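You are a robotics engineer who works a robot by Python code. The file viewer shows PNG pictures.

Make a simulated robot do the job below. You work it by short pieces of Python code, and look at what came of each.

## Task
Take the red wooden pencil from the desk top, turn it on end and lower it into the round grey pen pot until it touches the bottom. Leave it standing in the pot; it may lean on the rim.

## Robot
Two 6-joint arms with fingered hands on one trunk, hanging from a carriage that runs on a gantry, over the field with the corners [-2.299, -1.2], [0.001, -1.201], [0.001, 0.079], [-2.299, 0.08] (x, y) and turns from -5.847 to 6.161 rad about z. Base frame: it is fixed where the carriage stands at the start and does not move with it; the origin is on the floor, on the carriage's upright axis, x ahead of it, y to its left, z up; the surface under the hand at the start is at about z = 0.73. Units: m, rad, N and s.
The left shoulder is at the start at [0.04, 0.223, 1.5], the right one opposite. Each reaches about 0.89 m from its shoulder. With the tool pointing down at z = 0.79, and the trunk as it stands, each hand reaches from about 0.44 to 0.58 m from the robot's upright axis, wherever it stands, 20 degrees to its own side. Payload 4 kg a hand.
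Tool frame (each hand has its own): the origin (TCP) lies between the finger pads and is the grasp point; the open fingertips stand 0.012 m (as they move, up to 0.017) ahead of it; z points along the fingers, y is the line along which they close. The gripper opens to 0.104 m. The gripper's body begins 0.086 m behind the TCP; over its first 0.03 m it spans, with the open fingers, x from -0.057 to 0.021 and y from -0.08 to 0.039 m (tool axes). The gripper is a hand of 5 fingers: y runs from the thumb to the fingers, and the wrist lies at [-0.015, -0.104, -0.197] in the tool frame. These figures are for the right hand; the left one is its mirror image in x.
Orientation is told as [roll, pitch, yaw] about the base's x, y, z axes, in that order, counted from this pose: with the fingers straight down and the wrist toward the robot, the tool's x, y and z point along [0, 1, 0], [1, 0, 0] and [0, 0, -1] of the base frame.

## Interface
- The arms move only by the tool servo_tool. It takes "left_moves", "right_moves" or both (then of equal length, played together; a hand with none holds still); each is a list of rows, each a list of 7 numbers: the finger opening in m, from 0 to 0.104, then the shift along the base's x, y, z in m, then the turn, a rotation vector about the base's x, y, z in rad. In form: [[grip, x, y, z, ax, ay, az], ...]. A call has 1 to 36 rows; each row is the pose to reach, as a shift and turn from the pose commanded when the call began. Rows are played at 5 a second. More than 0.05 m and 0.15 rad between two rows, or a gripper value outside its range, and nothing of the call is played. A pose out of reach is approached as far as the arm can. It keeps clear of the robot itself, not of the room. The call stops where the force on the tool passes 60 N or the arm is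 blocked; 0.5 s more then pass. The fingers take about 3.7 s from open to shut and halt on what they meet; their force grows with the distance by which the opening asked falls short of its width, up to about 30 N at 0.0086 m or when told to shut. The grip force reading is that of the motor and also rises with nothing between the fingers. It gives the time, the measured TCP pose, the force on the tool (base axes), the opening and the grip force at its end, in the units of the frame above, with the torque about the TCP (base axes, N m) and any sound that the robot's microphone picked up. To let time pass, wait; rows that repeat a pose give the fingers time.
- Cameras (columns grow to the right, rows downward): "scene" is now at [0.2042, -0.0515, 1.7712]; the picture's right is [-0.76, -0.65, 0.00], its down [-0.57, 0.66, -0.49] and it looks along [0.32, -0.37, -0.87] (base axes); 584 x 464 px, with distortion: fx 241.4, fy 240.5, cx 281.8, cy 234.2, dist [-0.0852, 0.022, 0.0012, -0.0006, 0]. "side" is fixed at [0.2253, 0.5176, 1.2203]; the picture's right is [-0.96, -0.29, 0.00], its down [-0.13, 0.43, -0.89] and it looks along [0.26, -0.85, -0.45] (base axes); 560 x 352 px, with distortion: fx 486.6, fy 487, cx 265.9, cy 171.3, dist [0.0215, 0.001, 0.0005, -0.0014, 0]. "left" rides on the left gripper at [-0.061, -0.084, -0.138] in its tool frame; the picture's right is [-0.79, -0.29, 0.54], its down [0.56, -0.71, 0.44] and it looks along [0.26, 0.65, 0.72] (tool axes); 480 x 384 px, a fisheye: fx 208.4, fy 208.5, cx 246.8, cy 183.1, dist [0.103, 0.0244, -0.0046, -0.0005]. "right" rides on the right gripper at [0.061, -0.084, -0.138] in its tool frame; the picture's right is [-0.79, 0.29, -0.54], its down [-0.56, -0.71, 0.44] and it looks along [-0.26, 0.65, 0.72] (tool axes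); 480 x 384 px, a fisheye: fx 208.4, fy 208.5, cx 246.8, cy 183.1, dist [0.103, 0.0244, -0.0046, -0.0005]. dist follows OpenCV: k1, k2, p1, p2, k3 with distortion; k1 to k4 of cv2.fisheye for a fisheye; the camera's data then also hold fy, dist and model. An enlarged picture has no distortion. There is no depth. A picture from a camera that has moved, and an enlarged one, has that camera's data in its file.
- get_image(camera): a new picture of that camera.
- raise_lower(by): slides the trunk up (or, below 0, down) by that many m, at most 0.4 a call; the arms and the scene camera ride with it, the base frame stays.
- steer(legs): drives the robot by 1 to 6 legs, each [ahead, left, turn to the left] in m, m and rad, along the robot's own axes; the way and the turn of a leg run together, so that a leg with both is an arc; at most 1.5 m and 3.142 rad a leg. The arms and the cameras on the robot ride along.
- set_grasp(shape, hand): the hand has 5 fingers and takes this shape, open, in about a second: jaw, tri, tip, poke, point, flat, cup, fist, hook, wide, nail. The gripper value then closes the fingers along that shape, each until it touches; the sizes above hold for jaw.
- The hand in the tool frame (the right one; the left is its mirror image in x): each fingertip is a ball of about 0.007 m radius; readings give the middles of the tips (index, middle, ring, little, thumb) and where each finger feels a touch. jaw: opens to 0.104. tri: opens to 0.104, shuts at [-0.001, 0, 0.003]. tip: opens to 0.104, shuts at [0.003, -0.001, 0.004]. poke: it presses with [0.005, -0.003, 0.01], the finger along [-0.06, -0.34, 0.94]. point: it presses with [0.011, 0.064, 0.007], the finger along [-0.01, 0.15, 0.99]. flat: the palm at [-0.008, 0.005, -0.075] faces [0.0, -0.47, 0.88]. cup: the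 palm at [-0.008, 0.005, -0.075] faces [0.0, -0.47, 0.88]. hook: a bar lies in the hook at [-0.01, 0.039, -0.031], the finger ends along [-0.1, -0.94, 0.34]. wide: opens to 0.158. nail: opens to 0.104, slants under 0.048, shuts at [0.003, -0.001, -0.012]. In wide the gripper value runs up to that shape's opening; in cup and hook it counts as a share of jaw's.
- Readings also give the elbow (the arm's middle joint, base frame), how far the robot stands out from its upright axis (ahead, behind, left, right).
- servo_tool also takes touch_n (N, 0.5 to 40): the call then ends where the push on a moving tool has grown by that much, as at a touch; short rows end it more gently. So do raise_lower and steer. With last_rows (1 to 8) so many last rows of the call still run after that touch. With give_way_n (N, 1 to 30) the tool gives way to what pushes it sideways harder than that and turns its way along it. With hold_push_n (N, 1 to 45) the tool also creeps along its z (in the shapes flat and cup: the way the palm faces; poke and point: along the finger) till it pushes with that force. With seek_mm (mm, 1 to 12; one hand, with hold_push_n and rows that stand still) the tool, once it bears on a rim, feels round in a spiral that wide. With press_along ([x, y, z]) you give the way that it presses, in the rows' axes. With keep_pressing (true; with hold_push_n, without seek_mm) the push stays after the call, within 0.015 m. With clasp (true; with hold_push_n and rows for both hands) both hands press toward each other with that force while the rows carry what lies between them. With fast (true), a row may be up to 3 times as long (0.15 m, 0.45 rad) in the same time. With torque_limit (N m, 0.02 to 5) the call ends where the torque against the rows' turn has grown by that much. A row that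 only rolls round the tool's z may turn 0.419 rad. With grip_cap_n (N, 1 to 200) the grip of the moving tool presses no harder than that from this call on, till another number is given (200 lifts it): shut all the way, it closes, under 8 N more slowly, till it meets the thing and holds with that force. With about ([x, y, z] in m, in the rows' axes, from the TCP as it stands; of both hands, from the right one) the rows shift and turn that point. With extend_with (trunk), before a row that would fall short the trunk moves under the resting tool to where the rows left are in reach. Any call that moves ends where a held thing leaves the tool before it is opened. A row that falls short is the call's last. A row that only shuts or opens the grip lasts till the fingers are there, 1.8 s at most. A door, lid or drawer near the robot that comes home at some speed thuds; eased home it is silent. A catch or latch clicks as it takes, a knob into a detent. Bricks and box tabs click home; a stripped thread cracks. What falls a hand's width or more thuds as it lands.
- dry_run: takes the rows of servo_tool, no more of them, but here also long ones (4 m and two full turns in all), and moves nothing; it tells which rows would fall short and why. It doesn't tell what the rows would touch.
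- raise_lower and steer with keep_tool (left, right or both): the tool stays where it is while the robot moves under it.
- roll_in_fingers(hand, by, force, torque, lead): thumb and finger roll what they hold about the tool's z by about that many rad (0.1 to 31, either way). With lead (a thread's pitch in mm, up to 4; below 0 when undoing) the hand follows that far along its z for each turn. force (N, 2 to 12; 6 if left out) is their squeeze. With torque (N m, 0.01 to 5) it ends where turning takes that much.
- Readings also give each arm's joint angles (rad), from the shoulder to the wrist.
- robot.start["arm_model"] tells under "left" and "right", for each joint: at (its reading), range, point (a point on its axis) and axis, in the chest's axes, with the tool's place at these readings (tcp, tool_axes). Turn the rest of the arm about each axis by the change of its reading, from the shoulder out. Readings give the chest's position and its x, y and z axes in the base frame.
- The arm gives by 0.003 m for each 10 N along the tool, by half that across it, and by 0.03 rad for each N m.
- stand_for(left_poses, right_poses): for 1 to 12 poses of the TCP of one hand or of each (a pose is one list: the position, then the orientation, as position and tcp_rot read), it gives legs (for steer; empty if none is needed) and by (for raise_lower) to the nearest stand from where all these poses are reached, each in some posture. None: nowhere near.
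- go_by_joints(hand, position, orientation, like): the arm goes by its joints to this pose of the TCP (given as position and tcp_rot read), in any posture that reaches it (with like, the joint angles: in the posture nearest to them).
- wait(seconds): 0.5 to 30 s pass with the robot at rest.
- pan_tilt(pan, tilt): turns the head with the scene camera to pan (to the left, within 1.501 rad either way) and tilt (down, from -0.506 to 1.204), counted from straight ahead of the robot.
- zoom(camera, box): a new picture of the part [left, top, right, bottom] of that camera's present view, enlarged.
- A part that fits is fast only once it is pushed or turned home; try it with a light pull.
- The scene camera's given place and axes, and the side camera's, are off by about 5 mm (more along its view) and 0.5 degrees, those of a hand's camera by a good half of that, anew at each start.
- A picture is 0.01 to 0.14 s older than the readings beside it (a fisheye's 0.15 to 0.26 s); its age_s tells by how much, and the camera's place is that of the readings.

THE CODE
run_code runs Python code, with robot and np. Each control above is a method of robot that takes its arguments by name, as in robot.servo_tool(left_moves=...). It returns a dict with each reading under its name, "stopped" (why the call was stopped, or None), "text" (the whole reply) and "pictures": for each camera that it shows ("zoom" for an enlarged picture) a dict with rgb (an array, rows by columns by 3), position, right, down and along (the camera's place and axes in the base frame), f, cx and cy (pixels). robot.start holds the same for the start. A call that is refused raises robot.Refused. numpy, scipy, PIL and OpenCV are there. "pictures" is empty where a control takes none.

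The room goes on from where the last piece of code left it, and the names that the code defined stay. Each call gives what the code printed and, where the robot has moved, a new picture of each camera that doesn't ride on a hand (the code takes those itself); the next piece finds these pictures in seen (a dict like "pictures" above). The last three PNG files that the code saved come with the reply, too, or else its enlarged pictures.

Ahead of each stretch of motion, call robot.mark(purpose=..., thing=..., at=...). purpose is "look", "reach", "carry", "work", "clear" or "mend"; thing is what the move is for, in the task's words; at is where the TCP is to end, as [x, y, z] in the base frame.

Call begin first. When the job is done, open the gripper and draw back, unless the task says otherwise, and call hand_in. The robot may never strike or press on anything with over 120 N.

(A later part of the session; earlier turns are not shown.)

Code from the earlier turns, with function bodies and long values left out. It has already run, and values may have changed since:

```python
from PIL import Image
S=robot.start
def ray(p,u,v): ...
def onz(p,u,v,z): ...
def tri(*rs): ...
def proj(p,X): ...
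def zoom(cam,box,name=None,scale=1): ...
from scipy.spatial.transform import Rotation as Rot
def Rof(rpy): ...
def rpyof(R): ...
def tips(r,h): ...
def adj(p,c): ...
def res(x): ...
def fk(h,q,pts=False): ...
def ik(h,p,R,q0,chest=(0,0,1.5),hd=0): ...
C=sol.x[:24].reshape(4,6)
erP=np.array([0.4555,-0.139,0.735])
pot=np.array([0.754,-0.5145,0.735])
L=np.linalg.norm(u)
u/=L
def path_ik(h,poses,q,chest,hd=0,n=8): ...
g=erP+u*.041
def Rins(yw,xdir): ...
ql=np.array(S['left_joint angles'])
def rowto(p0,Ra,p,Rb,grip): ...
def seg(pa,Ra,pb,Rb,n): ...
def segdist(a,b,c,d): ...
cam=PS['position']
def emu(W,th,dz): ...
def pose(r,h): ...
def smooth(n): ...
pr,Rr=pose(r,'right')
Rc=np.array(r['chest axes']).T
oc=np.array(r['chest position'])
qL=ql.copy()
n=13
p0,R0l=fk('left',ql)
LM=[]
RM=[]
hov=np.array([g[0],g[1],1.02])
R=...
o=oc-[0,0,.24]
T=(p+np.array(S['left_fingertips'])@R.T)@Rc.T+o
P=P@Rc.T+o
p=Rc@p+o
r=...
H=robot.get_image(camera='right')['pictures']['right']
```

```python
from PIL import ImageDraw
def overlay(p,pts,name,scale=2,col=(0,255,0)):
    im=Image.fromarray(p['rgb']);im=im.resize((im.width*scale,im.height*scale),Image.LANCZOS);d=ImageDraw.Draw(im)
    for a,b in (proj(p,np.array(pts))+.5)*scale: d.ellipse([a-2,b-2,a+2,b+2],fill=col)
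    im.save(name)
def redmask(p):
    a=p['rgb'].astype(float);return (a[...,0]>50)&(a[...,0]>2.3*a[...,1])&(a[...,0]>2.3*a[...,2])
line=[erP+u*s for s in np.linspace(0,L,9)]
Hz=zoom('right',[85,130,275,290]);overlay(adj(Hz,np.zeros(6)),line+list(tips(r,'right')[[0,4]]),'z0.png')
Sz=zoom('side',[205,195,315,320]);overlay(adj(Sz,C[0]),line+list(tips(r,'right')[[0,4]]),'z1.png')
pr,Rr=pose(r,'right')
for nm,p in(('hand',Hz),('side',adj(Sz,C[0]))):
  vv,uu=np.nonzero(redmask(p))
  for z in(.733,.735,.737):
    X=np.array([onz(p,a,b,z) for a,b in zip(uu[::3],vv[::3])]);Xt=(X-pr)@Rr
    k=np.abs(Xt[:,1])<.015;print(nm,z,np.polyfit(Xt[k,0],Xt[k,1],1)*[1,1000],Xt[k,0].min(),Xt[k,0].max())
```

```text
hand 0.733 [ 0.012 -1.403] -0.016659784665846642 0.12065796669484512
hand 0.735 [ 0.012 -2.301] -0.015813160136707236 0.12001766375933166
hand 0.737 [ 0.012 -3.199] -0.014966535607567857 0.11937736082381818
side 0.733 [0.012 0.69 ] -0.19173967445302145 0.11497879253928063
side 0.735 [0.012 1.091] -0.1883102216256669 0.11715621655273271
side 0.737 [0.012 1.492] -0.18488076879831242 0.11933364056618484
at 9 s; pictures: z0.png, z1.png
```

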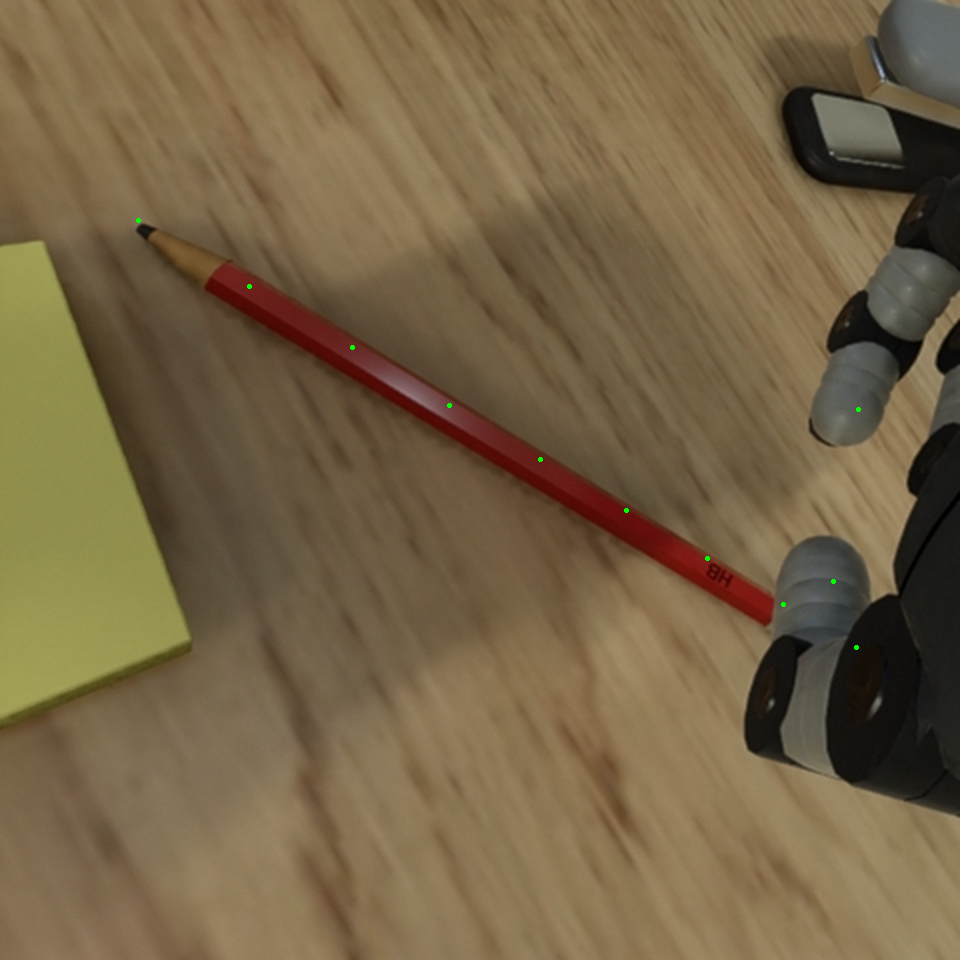

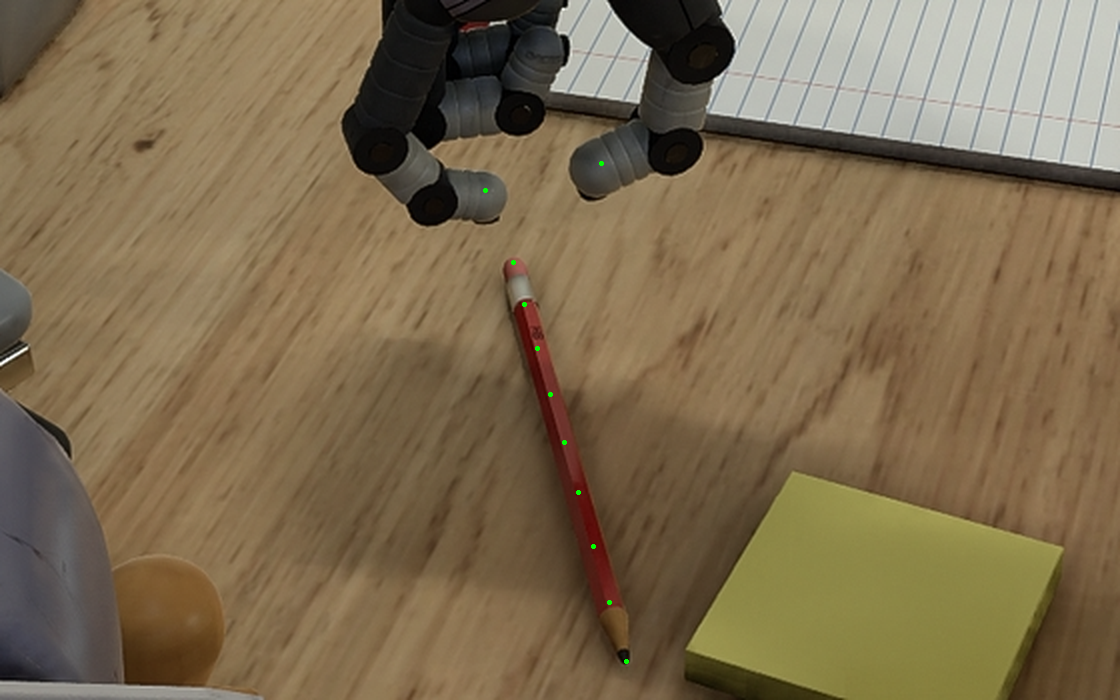

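```python
tg=pr+Rr@[-.003,.0008,0];tg[2]=0.735
robot.mark(purpose='reach',thing='red wooden pencil',at=[float(tg[0]),float(tg[1]),0.728])
r=robot.servo_tool(right_moves=[[0.02,*map(float,(tg-pr)*s),0,0,0] for s in (.25,.6,.87,1)])
def show(r): print(r['stopped'],*[f"{k}: {r[k]}" for k in r if k.startswith('right') or 'sound' in k or k=='clock'],sep='\n')
print(r['stopped'],r['right_position'],r['right_ft_force'])
r=robot.servo_tool(right_moves=[[0.02,0,0,0,0,0,0]]*4,hold_push_n=3)
print(r['text'])
Hz=zoom('right',[150,150,300,290],'z0.png',2)
Sz=zoom('side',[215,215,305,290],'z1.png',2)
```

```text
None [0.4367, -0.1069, 0.7341] [-0.5, 1.0, -0.2]
clock: 11.8
left_position: [0.5864, 0.3913, 0.898]
left_tcp_rot: [-0.081, -0.737, 0.597]
left_ft_force: [-0.5, -0.7, -0.1]
left_mean force: [-0.04, 0.01, 0.06]
left_moment: [0.01, 0.0, -0.02]
left_gripper_width: 0.1036
left_gripper_force: 0.0
left_shape: jaw
left_fingertips: [[-0.0113, 0.058, 0.0031], [0.0105, 0.0589, 0.0036], [0.0312, 0.0598, 0.0005], [0.055, 0.0554, -0.0188], [0.0007, -0.0592, 0.002]]
left_joint angles: [0.342, -0.201, 0.0, 1.419, 2.751, 0.384, -2.883]
left_elbow: [0.087, 0.221, 0.9525]
right_position: [0.4386, -0.1063, 0.7298]
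right_tcp_rot: [0.0, 0.001, 0.489]
right_ft_force: [0.3, -0.1, -0.2]
right_mean force: [-0.04, 0.09, -0.03]
right_moment: [0.03, 0.02, -0.03]
right_gripper_width: 0.019
right_gripper_force: 0.1
right_shape: nail
right_fingertips: [[0.0066, 0.0157, -0.0121], [-0.0104, -0.0042, -0.0472], [-0.0262, -0.0069, -0.0557], [-0.0415, -0.0095, -0.0614], [0.0008, -0.0187, -0.013]]
right_joint angles: [-0.449, 0.126, 0.0, 2.065, 0.07, -0.969, 0.073]
right_elbow: [0.0553, -0.273, 0.9406]
right joints allow a turn about the tool's z of: [0.873, -2.094]
trunk travel left (down, up): [-0.433, 0.367]
robot x, y, heading: [-0.0014, -0.0004, 0.491]
stands out: [0.756, 0.141, 0.288, 0.361]
chest position: [0.0006, 0.0006, 1.2605]
chest axes: [[0.8832, 0.469, 0.0], [-0.469, 0.8832, 0.0], [0.0, 0.0, 1.0]]
head pan, tilt: [-0.862, 1.054]
at 12 s; pictures: scene, side, z0.png, z1.png
```

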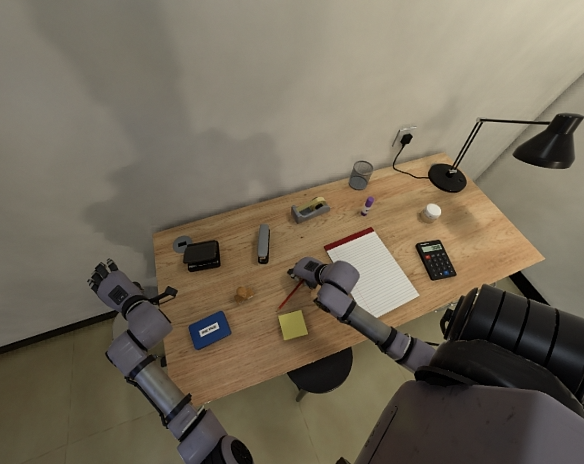

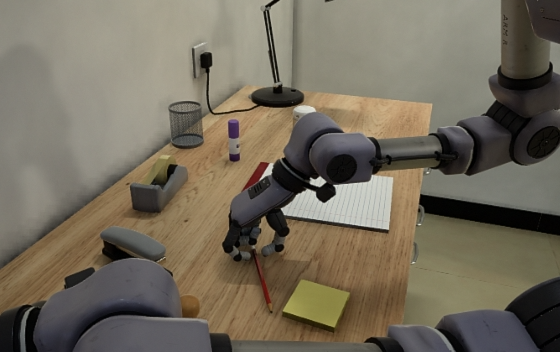

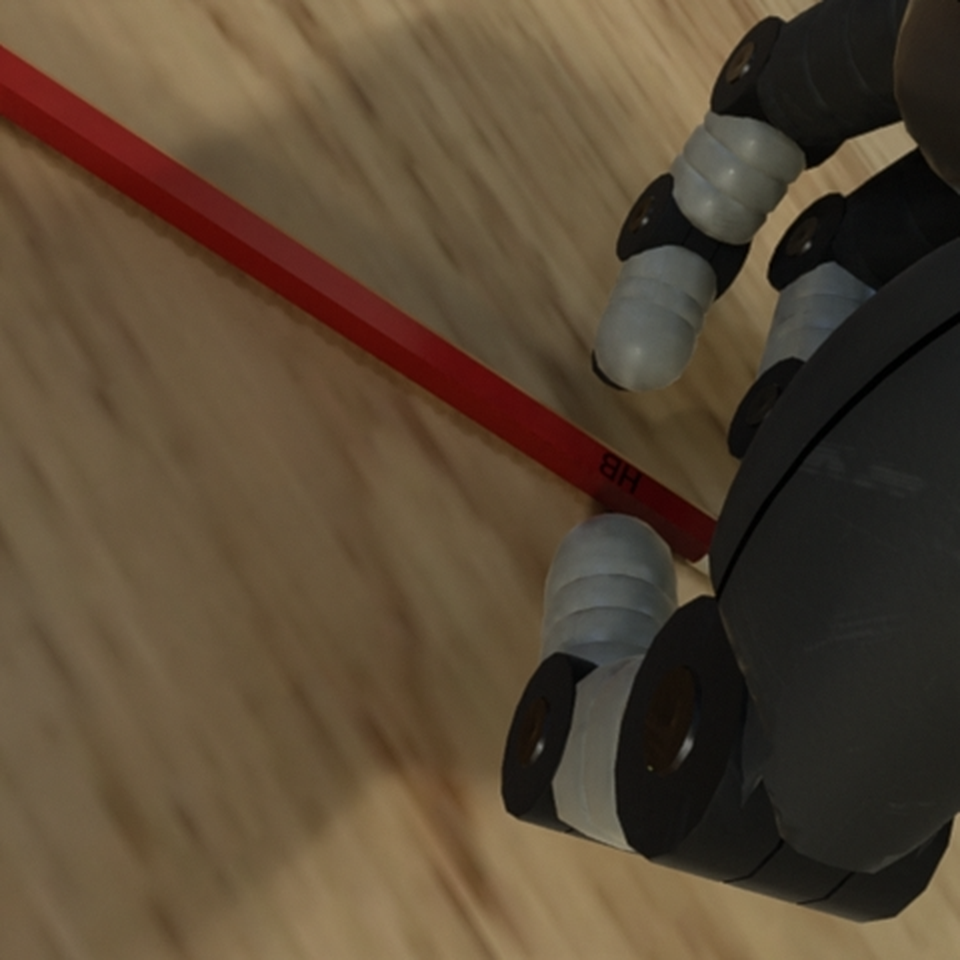

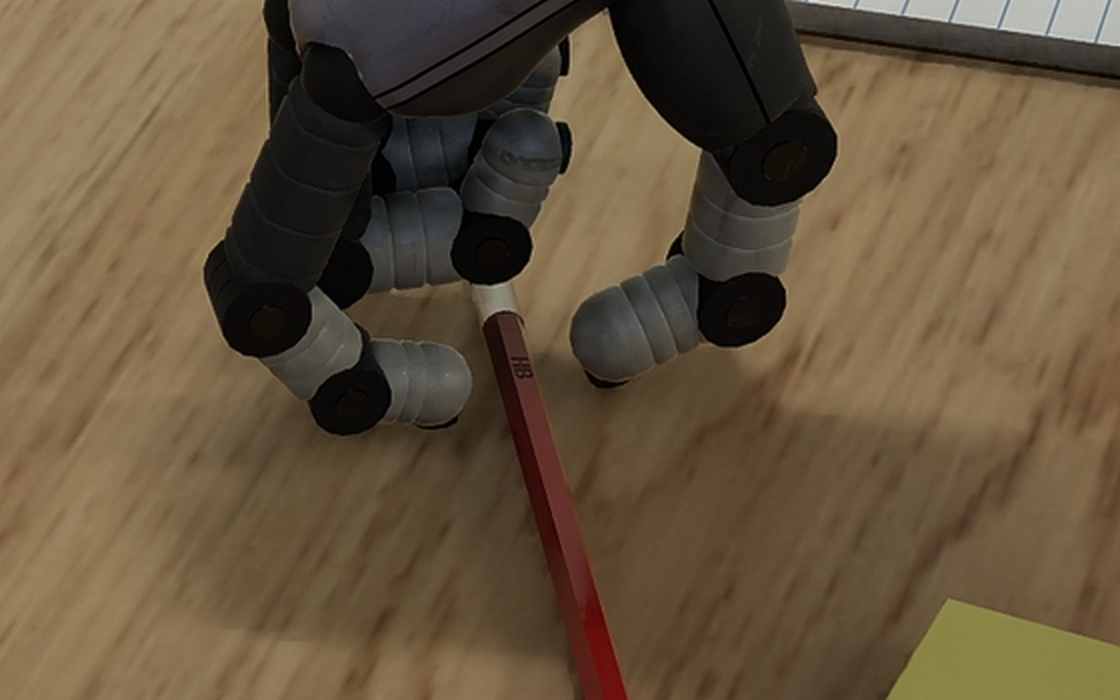

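```python
r=robot.servo_tool(right_moves=[[0.02,0,0,0,0,0,0]]*5,hold_push_n=3)
print(r['stopped'],r['right_position'],r['right_ft_force'],r.get('right_mean force'))
if r['right_ft_force'][2]>1.5:
    zc=r['right_position'][2]
    r=robot.servo_tool(right_moves=[[0.0,0,0,0,0,0,0]]*3,hold_push_n=3,grip_cap_n=5)
show(r)
Hz=zoom('right',[150,150,300,290],'z0.png',2)
Sz=zoom('side',[215,215,305,290],'z1.png',2)
```

```text
None [0.4373, -0.1069, 0.724] [-0.3, -0.2, 3.7] [-0.25, -0.14, 1.35]
None
clock: 15.1
right_position: [0.4377, -0.1068, 0.7235]
right_tcp_rot: [0.0, -0.001, 0.486]
right_ft_force: [-0.5, -0.4, 3.5]
right_mean force: [-0.39, -0.24, 2.46]
right_moment: [0.01, 0.0, -0.02]
right_gripper_width: 0.0037
right_gripper_force: 4.6
right_shape: nail
right_fingertips: [[0.0062, 0.0054, -0.0115], [-0.0097, -0.003, -0.0548], [-0.0266, -0.0062, -0.0632], [-0.0421, -0.0096, -0.0678], [0.0014, -0.0107, -0.0144]]
right_touch: [[0.0065, 0.0019, -0.0097], None, None, None, [0.0019, -0.0056, -0.0098]]
right_joint angles: [-0.447, 0.124, 0.0, 2.051, 0.07, -0.955, 0.072]
right_elbow: [0.0554, -0.2735, 0.9383]
right joints allow a turn about the tool's z of: [0.873, -2.094]
at 15 s; pictures: scene, side, z0.png, z1.png
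```

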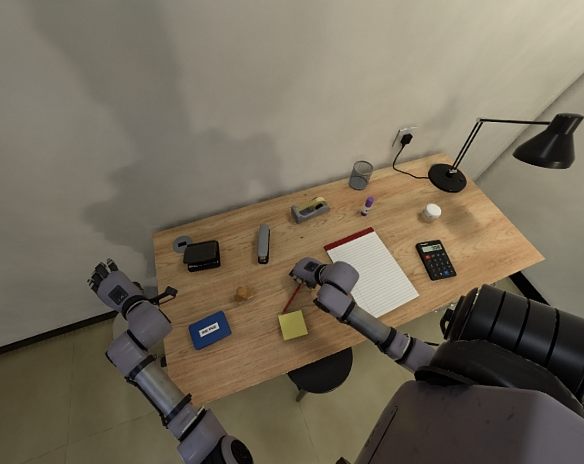

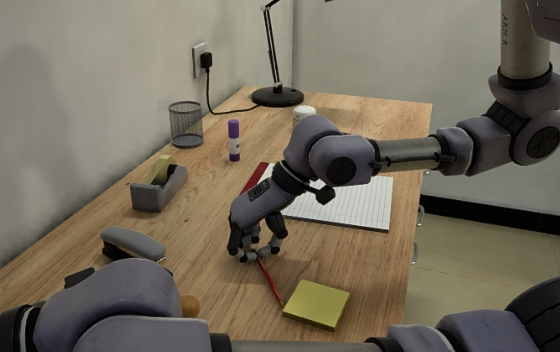

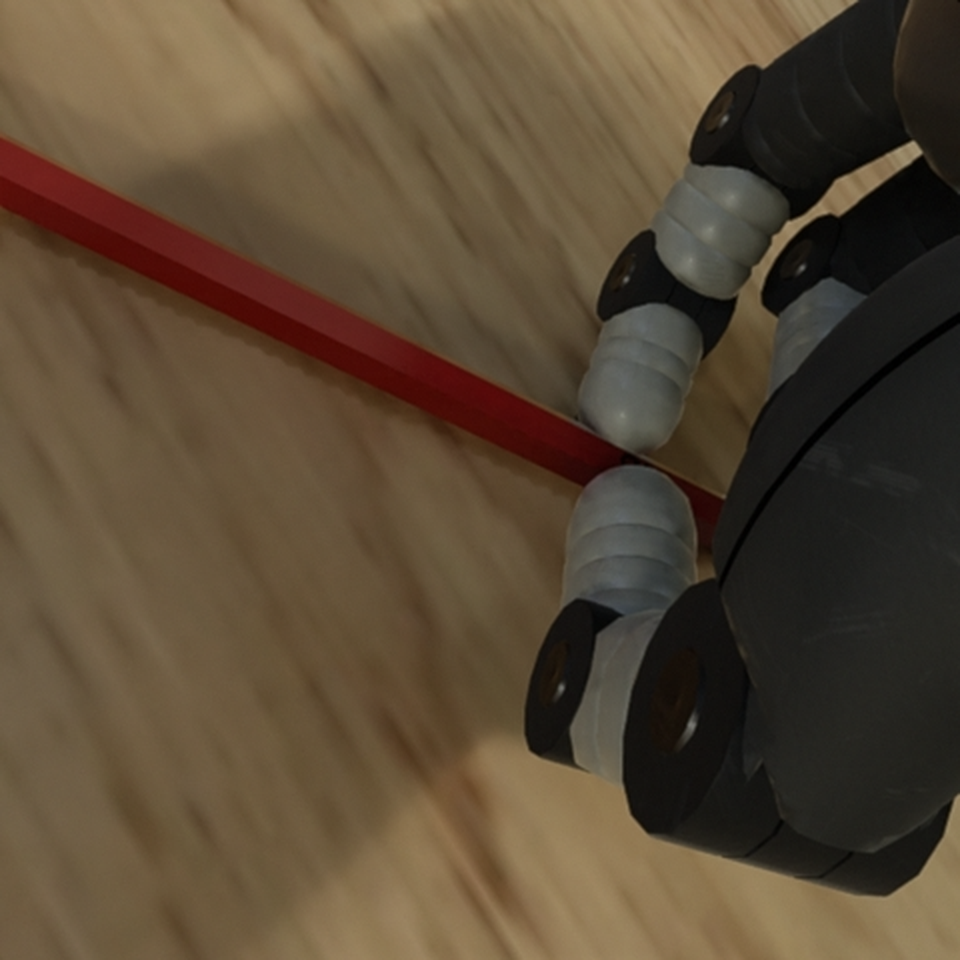

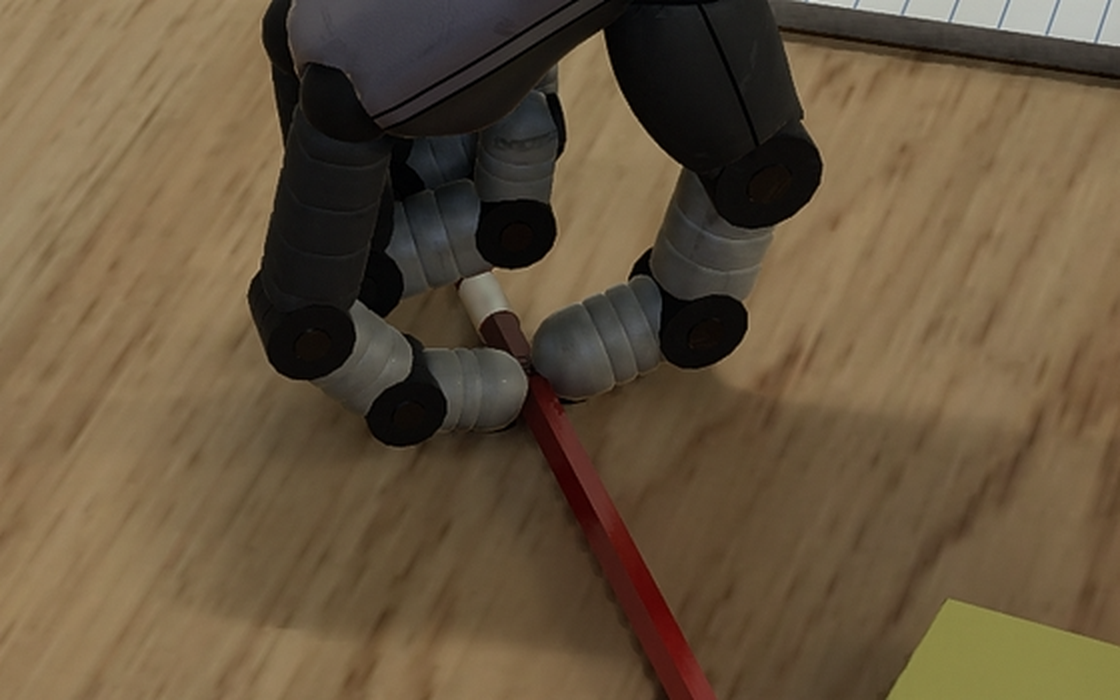

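```python
pr,Rr=pose(r,'right')
robot.mark(purpose='carry',thing='red wooden pencil',at=[float(pr[0]),float(pr[1]),float(pr[2]+.04)])
r=robot.servo_tool(right_moves=[[0.0,0,0,0.008*(i+1),0,0,0] for i in range(5)])
show(r)
Hz=zoom('right',[60,110,280,290],'z0.png',2)
Sz=zoom('side',[205,195,325,320],'z1.png',2)
```

```text
None
clock: 16.4
right_position: [0.4377, -0.106, 0.7636]
right_tcp_rot: [0.0, 0.001, 0.486]
right_ft_force: [0.1, -0.4, -0.3]
right_moment: [0.03, -0.02, -0.03]
right_gripper_width: 0.0025
right_gripper_force: 5.1
right_shape: nail
right_fingertips: [[0.0062, 0.0054, -0.0115], [-0.0101, -0.0035, -0.0567], [-0.0267, -0.0052, -0.0639], [-0.0432, -0.0081, -0.0694], [0.0014, -0.0107, -0.0144]]
right_touch: [[0.0043, 0.0002, -0.008], None, None, None, [0.0019, -0.0048, -0.009]]
right_joint angles: [-0.454, 0.147, 0.0, 2.176, 0.075, -1.073, 0.096]
right_elbow: [0.0561, -0.2818, 0.9406]
right joints allow a turn about the tool's z of: [0.698, -1.92]
at 16 s; pictures: scene, side, z0.png, z1.png
```

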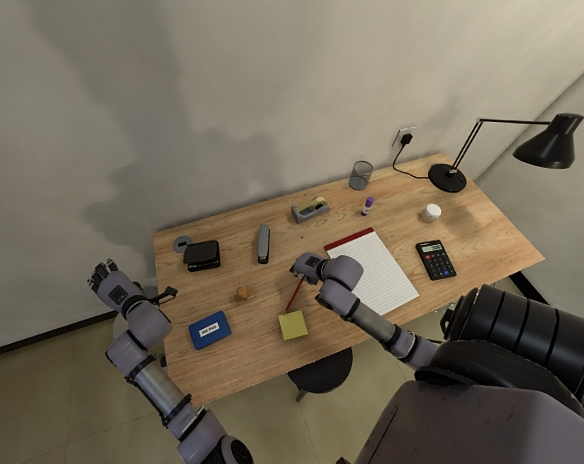

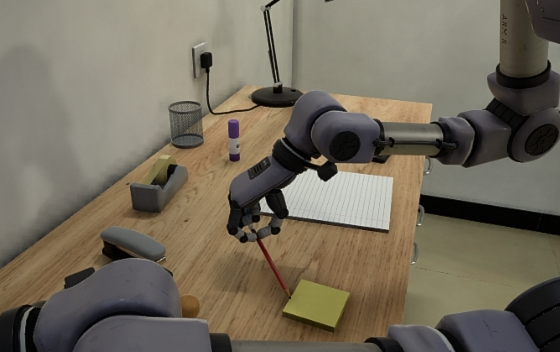

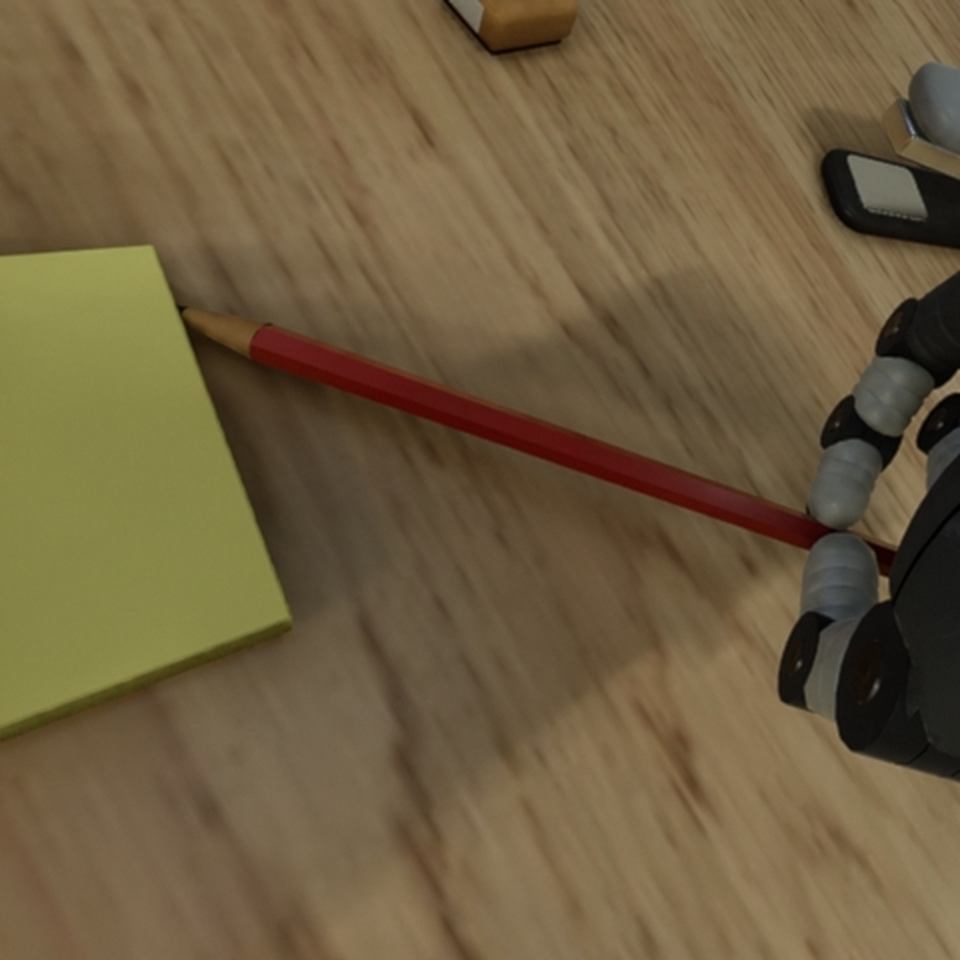

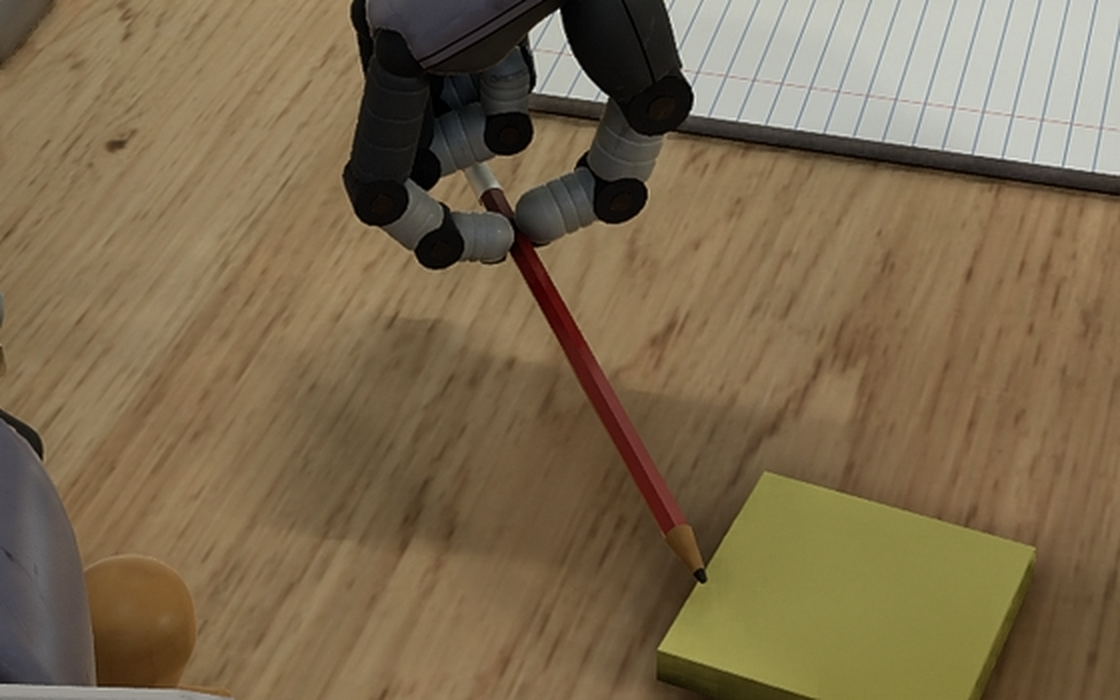

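```python
pr,Rr=pose(r,'right')
a,e=tri(ray(Hz,258/2,342/2),ray(adj(Sz,C[0]),678/2,531/2));print('cone base',a,e,(a-pr)@Rr)
a,e=tri(ray(Hz,174/2,309/2),ray(adj(Sz,C[0]),703/2,582/2));print('point',a,e,(a-pr)@Rr)
Hz2=zoom('right',[215,195,275,255],'z0.png',2)
Sz2=zoom('side',[235,222,275,250],'z1.png',2)
Sz3=zoom('side',[270,285,310,313],'z2.png',2)
```

```text
cone base [ 0.362 -0.014  0.755] [0.00133635876782639, 0.001336358767826251] [ 0.116 -0.024  0.009]
point [ 0.353 -0.002  0.751] [0.002457403048734337, 0.0024574030487343117] [ 0.131 -0.026  0.013]
at 16 s; pictures: z0.png, z1.png, z2.png
```

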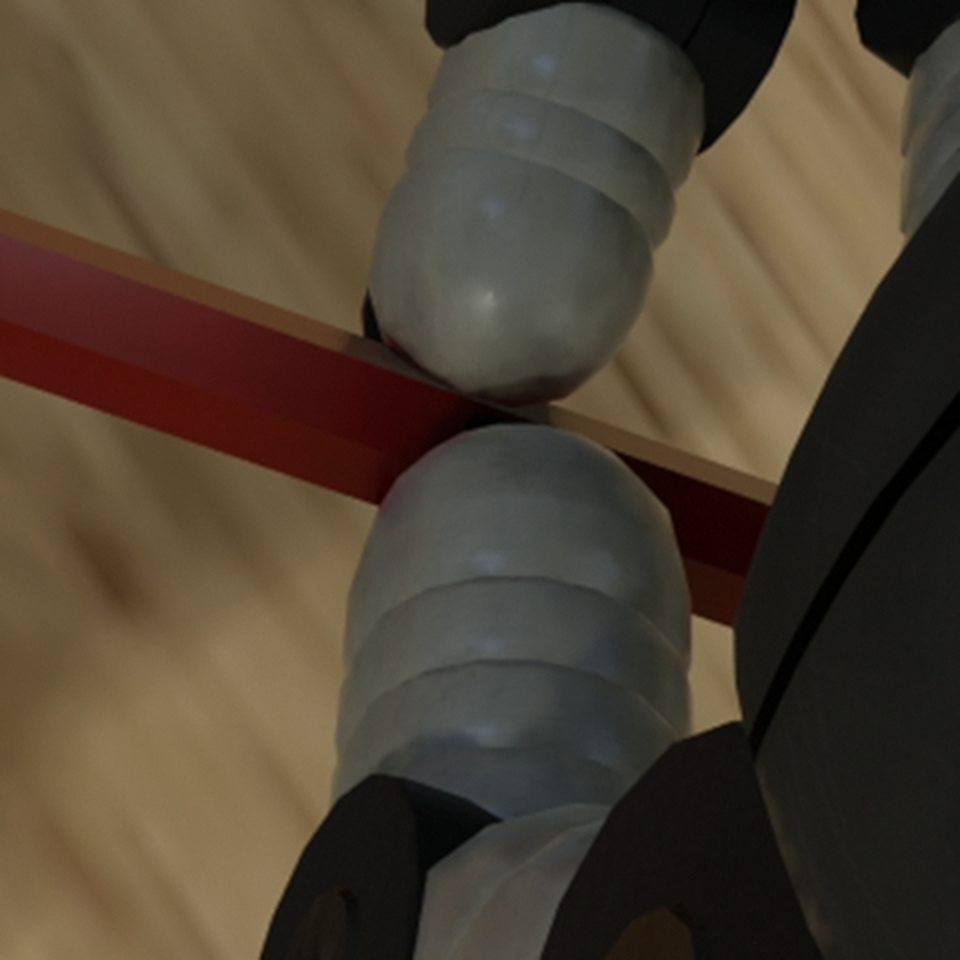

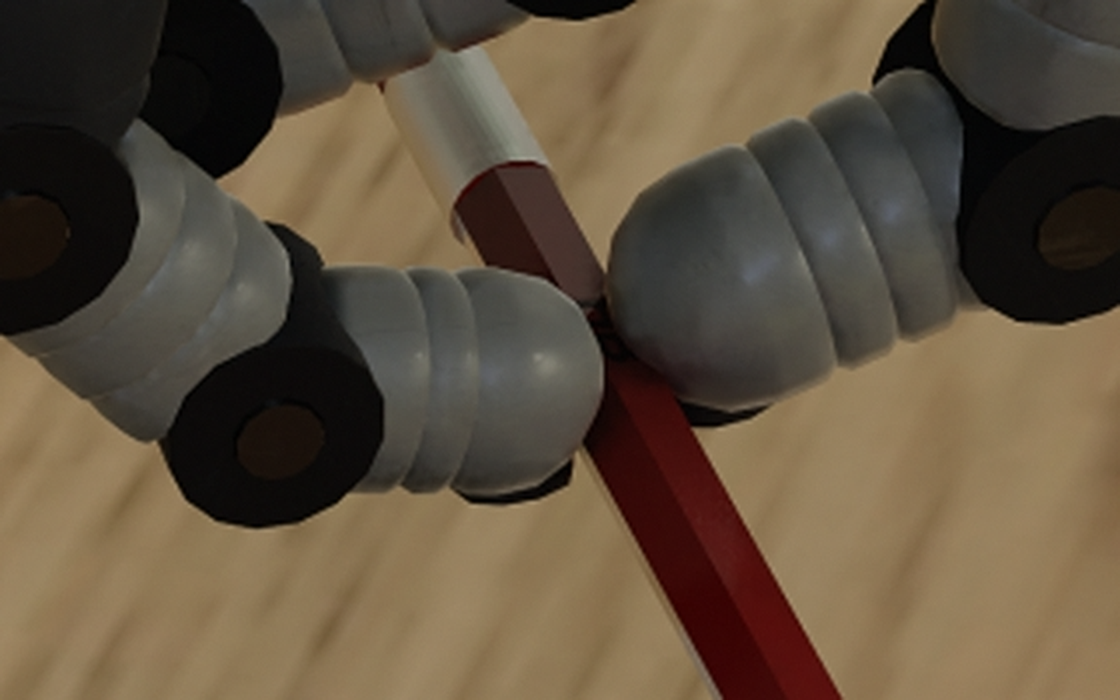

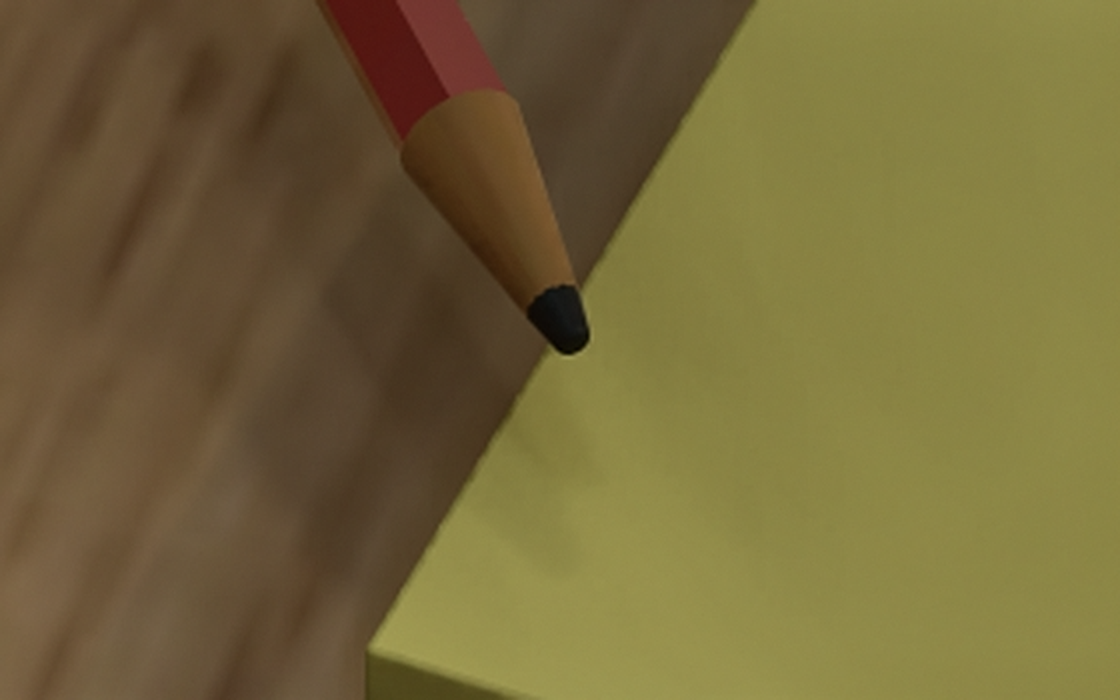

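```python
Hz=zoom('right',[60,110,280,290],'z0.png',2)
Hz3=zoom('right',[65,160,115,205],'z1.png',1)
Cz=zoom('scene',[265,255,330,325],'z2.png',2)
```

```text
at 16 s; pictures: z0.png, z1.png, z2.png
```

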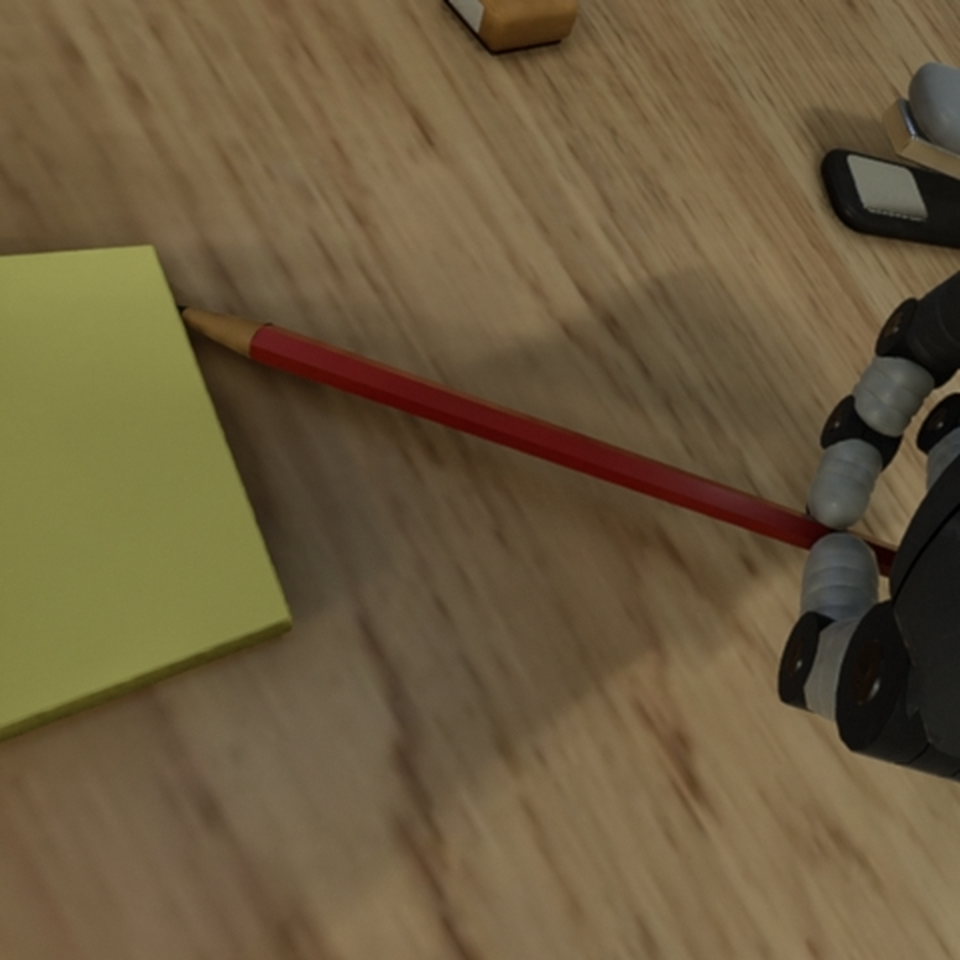

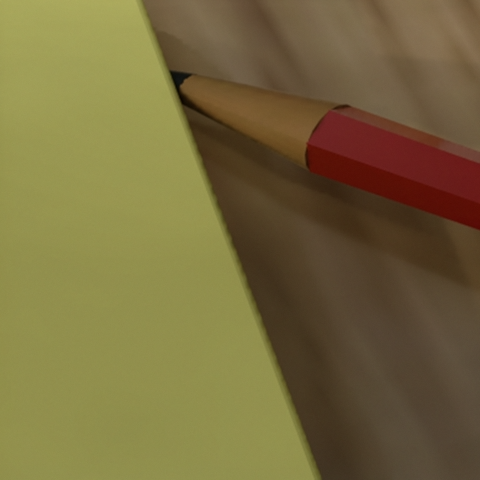

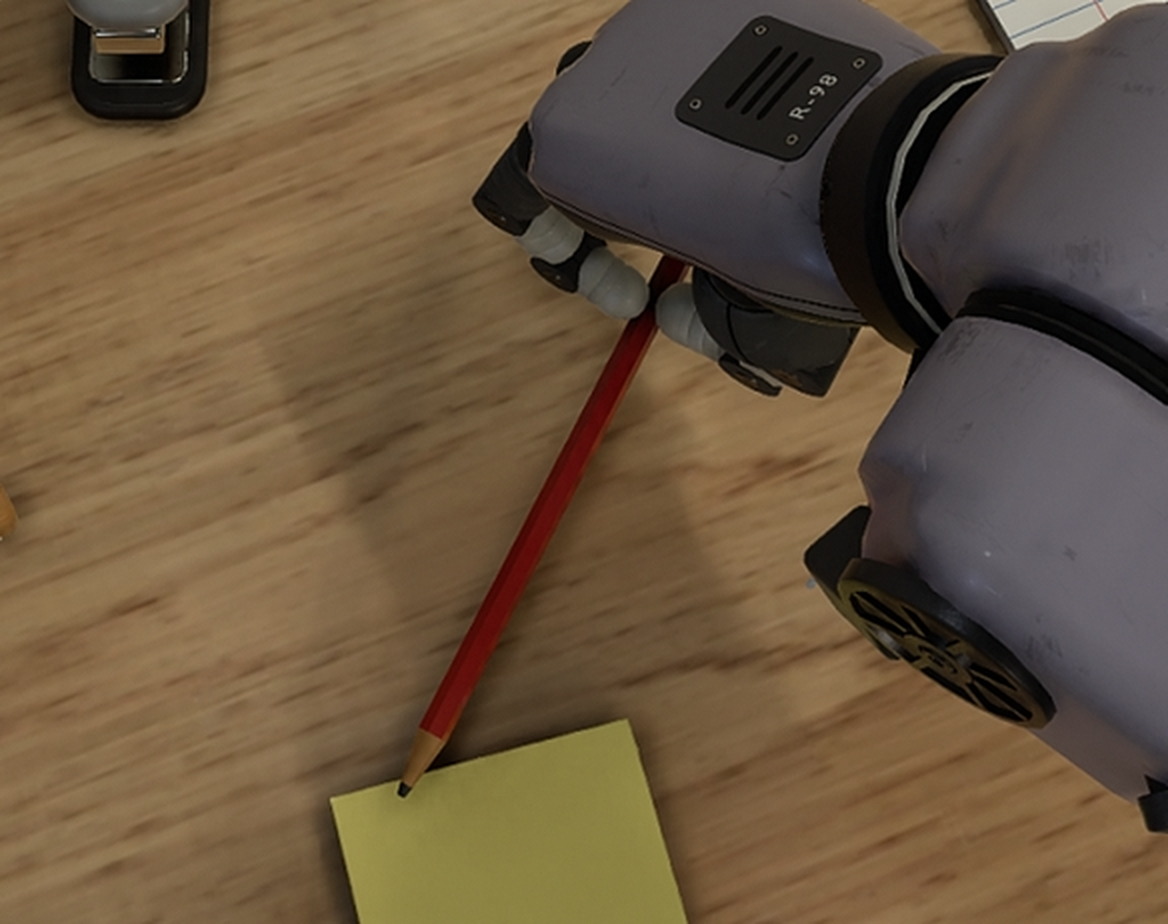

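```python
pin=np.array([0.0035,-0.0025,-0.0075]);ptT=np.array([0.132,-0.027,0.013])
dT=(ptT-pin)/np.linalg.norm(ptT-pin)
xd=np.array([0.03,0.26,-0.965]);xd/=np.linalg.norm(xd)
def Rfor(dT,xd,yw):
    yT=np.array([0,1.,0]);yT-=dT*(dT@yT);yT/=np.linalg.norm(yT)
    return Rins(yw,xd)@np.c_[dT,yT,np.cross(dT,yT)].T
Rp=Rfor(dT,xd,np.radians(5));pt=np.array([0.756,-0.497,0.733])
pe=pt-Rp@ptT;ph=pe+[0,-0.012,0.13]
print(pe,rpyof(Rp),'cam',pe+Rp@[.061,-.084,-.138],'knuckle',pe+Rp@[0.006,.048,-.03],'wrist',pe+Rp@[-.015,-.104,-.197],'point at hover',ph+Rp@ptT)
n=26;t=np.linspace(0,1,n+1)[1:]
ss=lambda x:(lambda y:y*y*(3-2*y))(np.clip(x,0,1))
rv=Rot.from_matrix(Rp@Rr.T).as_rotvec();RM=[];q=r['right_joint angles']
for ti in t:
    p=pr+(ph-pr)*np.array([ss((ti-.08)/.92),ss((ti-.08)/.92),ss(ti/.7)]);R=Rot.from_rotvec(rv*ss((ti-.04)/.8)).as_matrix()@Rr
    RM.append(rowto(pr,Rr,p,R,0));q,e=ik('right',p,R,q,r['chest position'],0.488)
    print(p,p+R@ptT,q.round(2),round(e,4))
print(robot.dry_run(right_moves=RM+[rowto(pr,Rr,pe-[0,0,.01],Rp,0)])['text'])
```

```text
[ 0.755 -0.54   0.861] [-1.146 -0.231  0.025] cam [ 0.669 -0.391  0.844] knuckle [ 0.799 -0.509  0.879] wrist [ 0.627 -0.369  0.93 ] point at hover [ 0.756 -0.509  0.863]
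[ 0.438 -0.106  0.766] [ 0.352 -0.002  0.753] [-0.45  0.15  0.    2.18  0.08 -1.08  0.1 ] 0.0
[ 0.438 -0.106  0.771] [ 0.353 -0.002  0.757] [-0.45  0.14  0.    2.2   0.06 -1.1   0.1 ] 0.0
[ 0.439 -0.108  0.78 ] [ 0.355 -0.003  0.763] [-0.45  0.13  0.    2.22  0.03 -1.14  0.1 ] 0.0
[ 0.443 -0.114  0.792] [ 0.362 -0.009  0.77 ] [-0.43  0.13  0.    2.25 -0.01 -1.18  0.11] 0.0
[ 0.451 -0.124  0.806] [ 0.372 -0.018  0.778] [-0.42  0.15  0.    2.27 -0.05 -1.22  0.12] 0.0
[ 0.46  -0.138  0.822] [ 0.385 -0.031  0.787] [-0.4   0.17  0.    2.29 -0.1  -1.28  0.14] 0.0
[ 0.472 -0.155  0.839] [ 0.401 -0.048  0.796] [-0.38  0.22  0.    2.31 -0.14 -1.33  0.17] 0.0
[ 0.486 -0.174  0.857] [ 0.42  -0.069  0.805] [-0.36  0.28  0.    2.32 -0.18 -1.39  0.2 ] 0.0
[ 0.502 -0.196  0.876] [ 0.441 -0.092  0.814] [-0.33  0.35  0.    2.32 -0.2  -1.44  0.23] 0.0
[ 0.519 -0.22   0.894] [ 0.464 -0.119  0.823] [-0.31  0.44  0.    2.31 -0.22 -1.48  0.28] 0.0
[ 0.537 -0.246  0.913] [ 0.489 -0.148  0.832] [-0.3   0.54  0.    2.29 -0.23 -1.52  0.33] 0.0
[ 0.556 -0.272  0.93 ] [ 0.515 -0.18   0.84 ] [-0.29  0.65  0.    2.25 -0.23 -1.54  0.38] 0.0
[ 0.576 -0.3    0.946] [ 0.541 -0.213  0.848] [-0.29  0.76  0.    2.2  -0.23 -1.55  0.43] 0.0
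[ 0.595 -0.328  0.961] [ 0.567 -0.247  0.856] [-0.29  0.85  0.    2.14 -0.23 -1.55  0.48] 0.0
[ 0.615 -0.356  0.973] [ 0.593 -0.282  0.862] [-0.29  0.93  0.    2.07 -0.24 -1.53  0.52] 0.0
[ 0.635 -0.383  0.982] [ 0.619 -0.316  0.866] [-0.27  0.97  0.    1.98 -0.26 -1.49  0.54] 0.0
[ 0.654 -0.41   0.989] [ 0.643 -0.349  0.868] [-0.24  0.99  0.    1.88 -0.29 -1.45  0.54] 0.0
[ 0.672 -0.435  0.991] [ 0.665 -0.381  0.868] [-0.2   0.98  0.    1.77 -0.34 -1.38  0.53] 0.0
[ 0.689 -0.459  0.991] [ 0.686 -0.41   0.866] [-0.15  0.97  0.    1.65 -0.39 -1.31  0.52] 0.0
[ 0.705 -0.482  0.991] [ 0.704 -0.436  0.864] [-0.1   0.95  0.    1.54 -0.43 -1.24  0.51] 0.0
[ 0.719 -0.501  0.991] [ 0.72  -0.458  0.863] [-0.06  0.95  0.    1.44 -0.46 -1.17  0.51] 0.0
[ 0.731 -0.518  0.991] [ 0.732 -0.476  0.863] [-0.01  0.95  0.    1.35 -0.47 -1.1   0.51] 0.0
[ 0.741 -0.532  0.991] [ 0.742 -0.49   0.863] [ 0.03  0.95  0.    1.28 -0.48 -1.04  0.51] 0.0
[ 0.748 -0.543  0.991] [ 0.75  -0.5    0.863] [ 0.06  0.94  0.    1.22 -0.49 -1.    0.5 ] 0.0
[ 0.753 -0.549  0.991] [ 0.754 -0.507  0.863] [ 0.08  0.94  0.    1.18 -0.5  -0.97  0.5 ] 0.0
[ 0.755 -0.552  0.991] [ 0.756 -0.509  0.863] [ 0.09  0.94  0.    1.17 -0.5  -0.96  0.5 ] 0.0
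every row is in reach
right fingertips at the last pose, as now bent (base frame): [[0.76, -0.526, 0.852], [0.743, -0.492, 0.882], [0.737, -0.493, 0.9], [0.73, -0.495, 0.915], [0.743, -0.527, 0.853]]
at 16 s; pictures: scene, side
```

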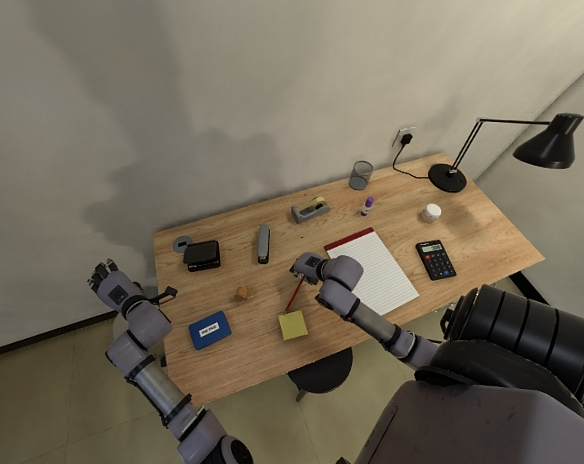

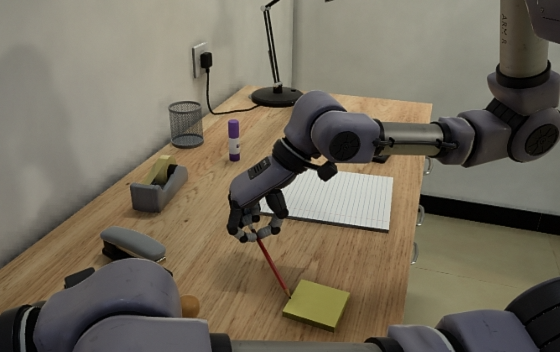

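```python
xd=np.array([0.07,0.25,-0.965]);xd/=np.linalg.norm(xd)
Rp=Rfor(dT,xd,np.radians(11));pt=np.array([0.753,-0.497,0.733])
pe=pt-Rp@ptT;ph=pe+[-0.002,-0.012,0.13]
print(pe,rpyof(Rp),'cam',pe+Rp@[.061,-.084,-.138],'knuckle',pe+Rp@[0.006,.048,-.03],'point at hover',ph+Rp@ptT)
rv=Rot.from_matrix(Rp@Rr.T).as_rotvec();RM=[]
for ti in t:
    p=pr+(ph-pr)*np.array([ss((ti-.08)/.92),ss((ti-.08)/.92),ss(ti/.66)]);R=Rot.from_rotvec(rv*ss((ti-.04)/.8)).as_matrix()@Rr
    RM.append(rowto(pr,Rr,p,R,0))
d=robot.dry_run(right_moves=RM+[rowto(pr,Rr,pe-[0,0,.01],Rp,0)])['text'];print(d.split('\n')[0])
if d.startswith('every'):
    robot.mark(purpose='carry',thing='red wooden pencil',at=[float(x) for x in ph])
    r=robot.servo_tool(right_moves=RM);show(r)
    H=robot.get_image(camera='right')['pictures']['right']
    Image.fromarray(H['rgb']).resize((960,768),Image.LANCZOS).save('h.png')
    Sz=zoom('side',[110,0,270,155],'z1.png',2)
    Cz=zoom('scene',[320,100,420,200],'z2.png',2)
```

```text
[ 0.747 -0.538  0.862] [-1.166 -0.294  0.119] cam [ 0.65  -0.398  0.836] knuckle [ 0.787 -0.503  0.882] point at hover [ 0.751 -0.509  0.863]
every row is in reach
None
clock: 22.0
right_position: [0.746, -0.5503, 0.9915]
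right_tcp_rot: [-1.166, -0.296, 0.122]
right_ft_force: [0.9, -0.8, 0.0]
right_moment: [-0.01, 0.01, -0.02]
right_gripper_width: 0.0018
right_gripper_force: 5.2
right_shape: nail
right_fingertips: [[0.0062, 0.0054, -0.0115], [-0.0101, -0.0035, -0.0567], [-0.0267, -0.0052, -0.0639], [-0.0432, -0.0081, -0.0694], [0.0011, -0.0105, -0.0134]]
right_touch: [[0.0022, 0.0008, -0.006], None, None, None, [0.0031, -0.0063, -0.007]]
right_joint angles: [-0.096, 1.026, 0.0, 1.257, -0.531, -0.915, 0.705]
right_elbow: [0.2895, -0.4319, 1.0804]
right joints allow a turn about the tool's z of: [1.571, -2.094]
at 22 s; pictures: scene, side, h.png, z1.png, z2.png
```

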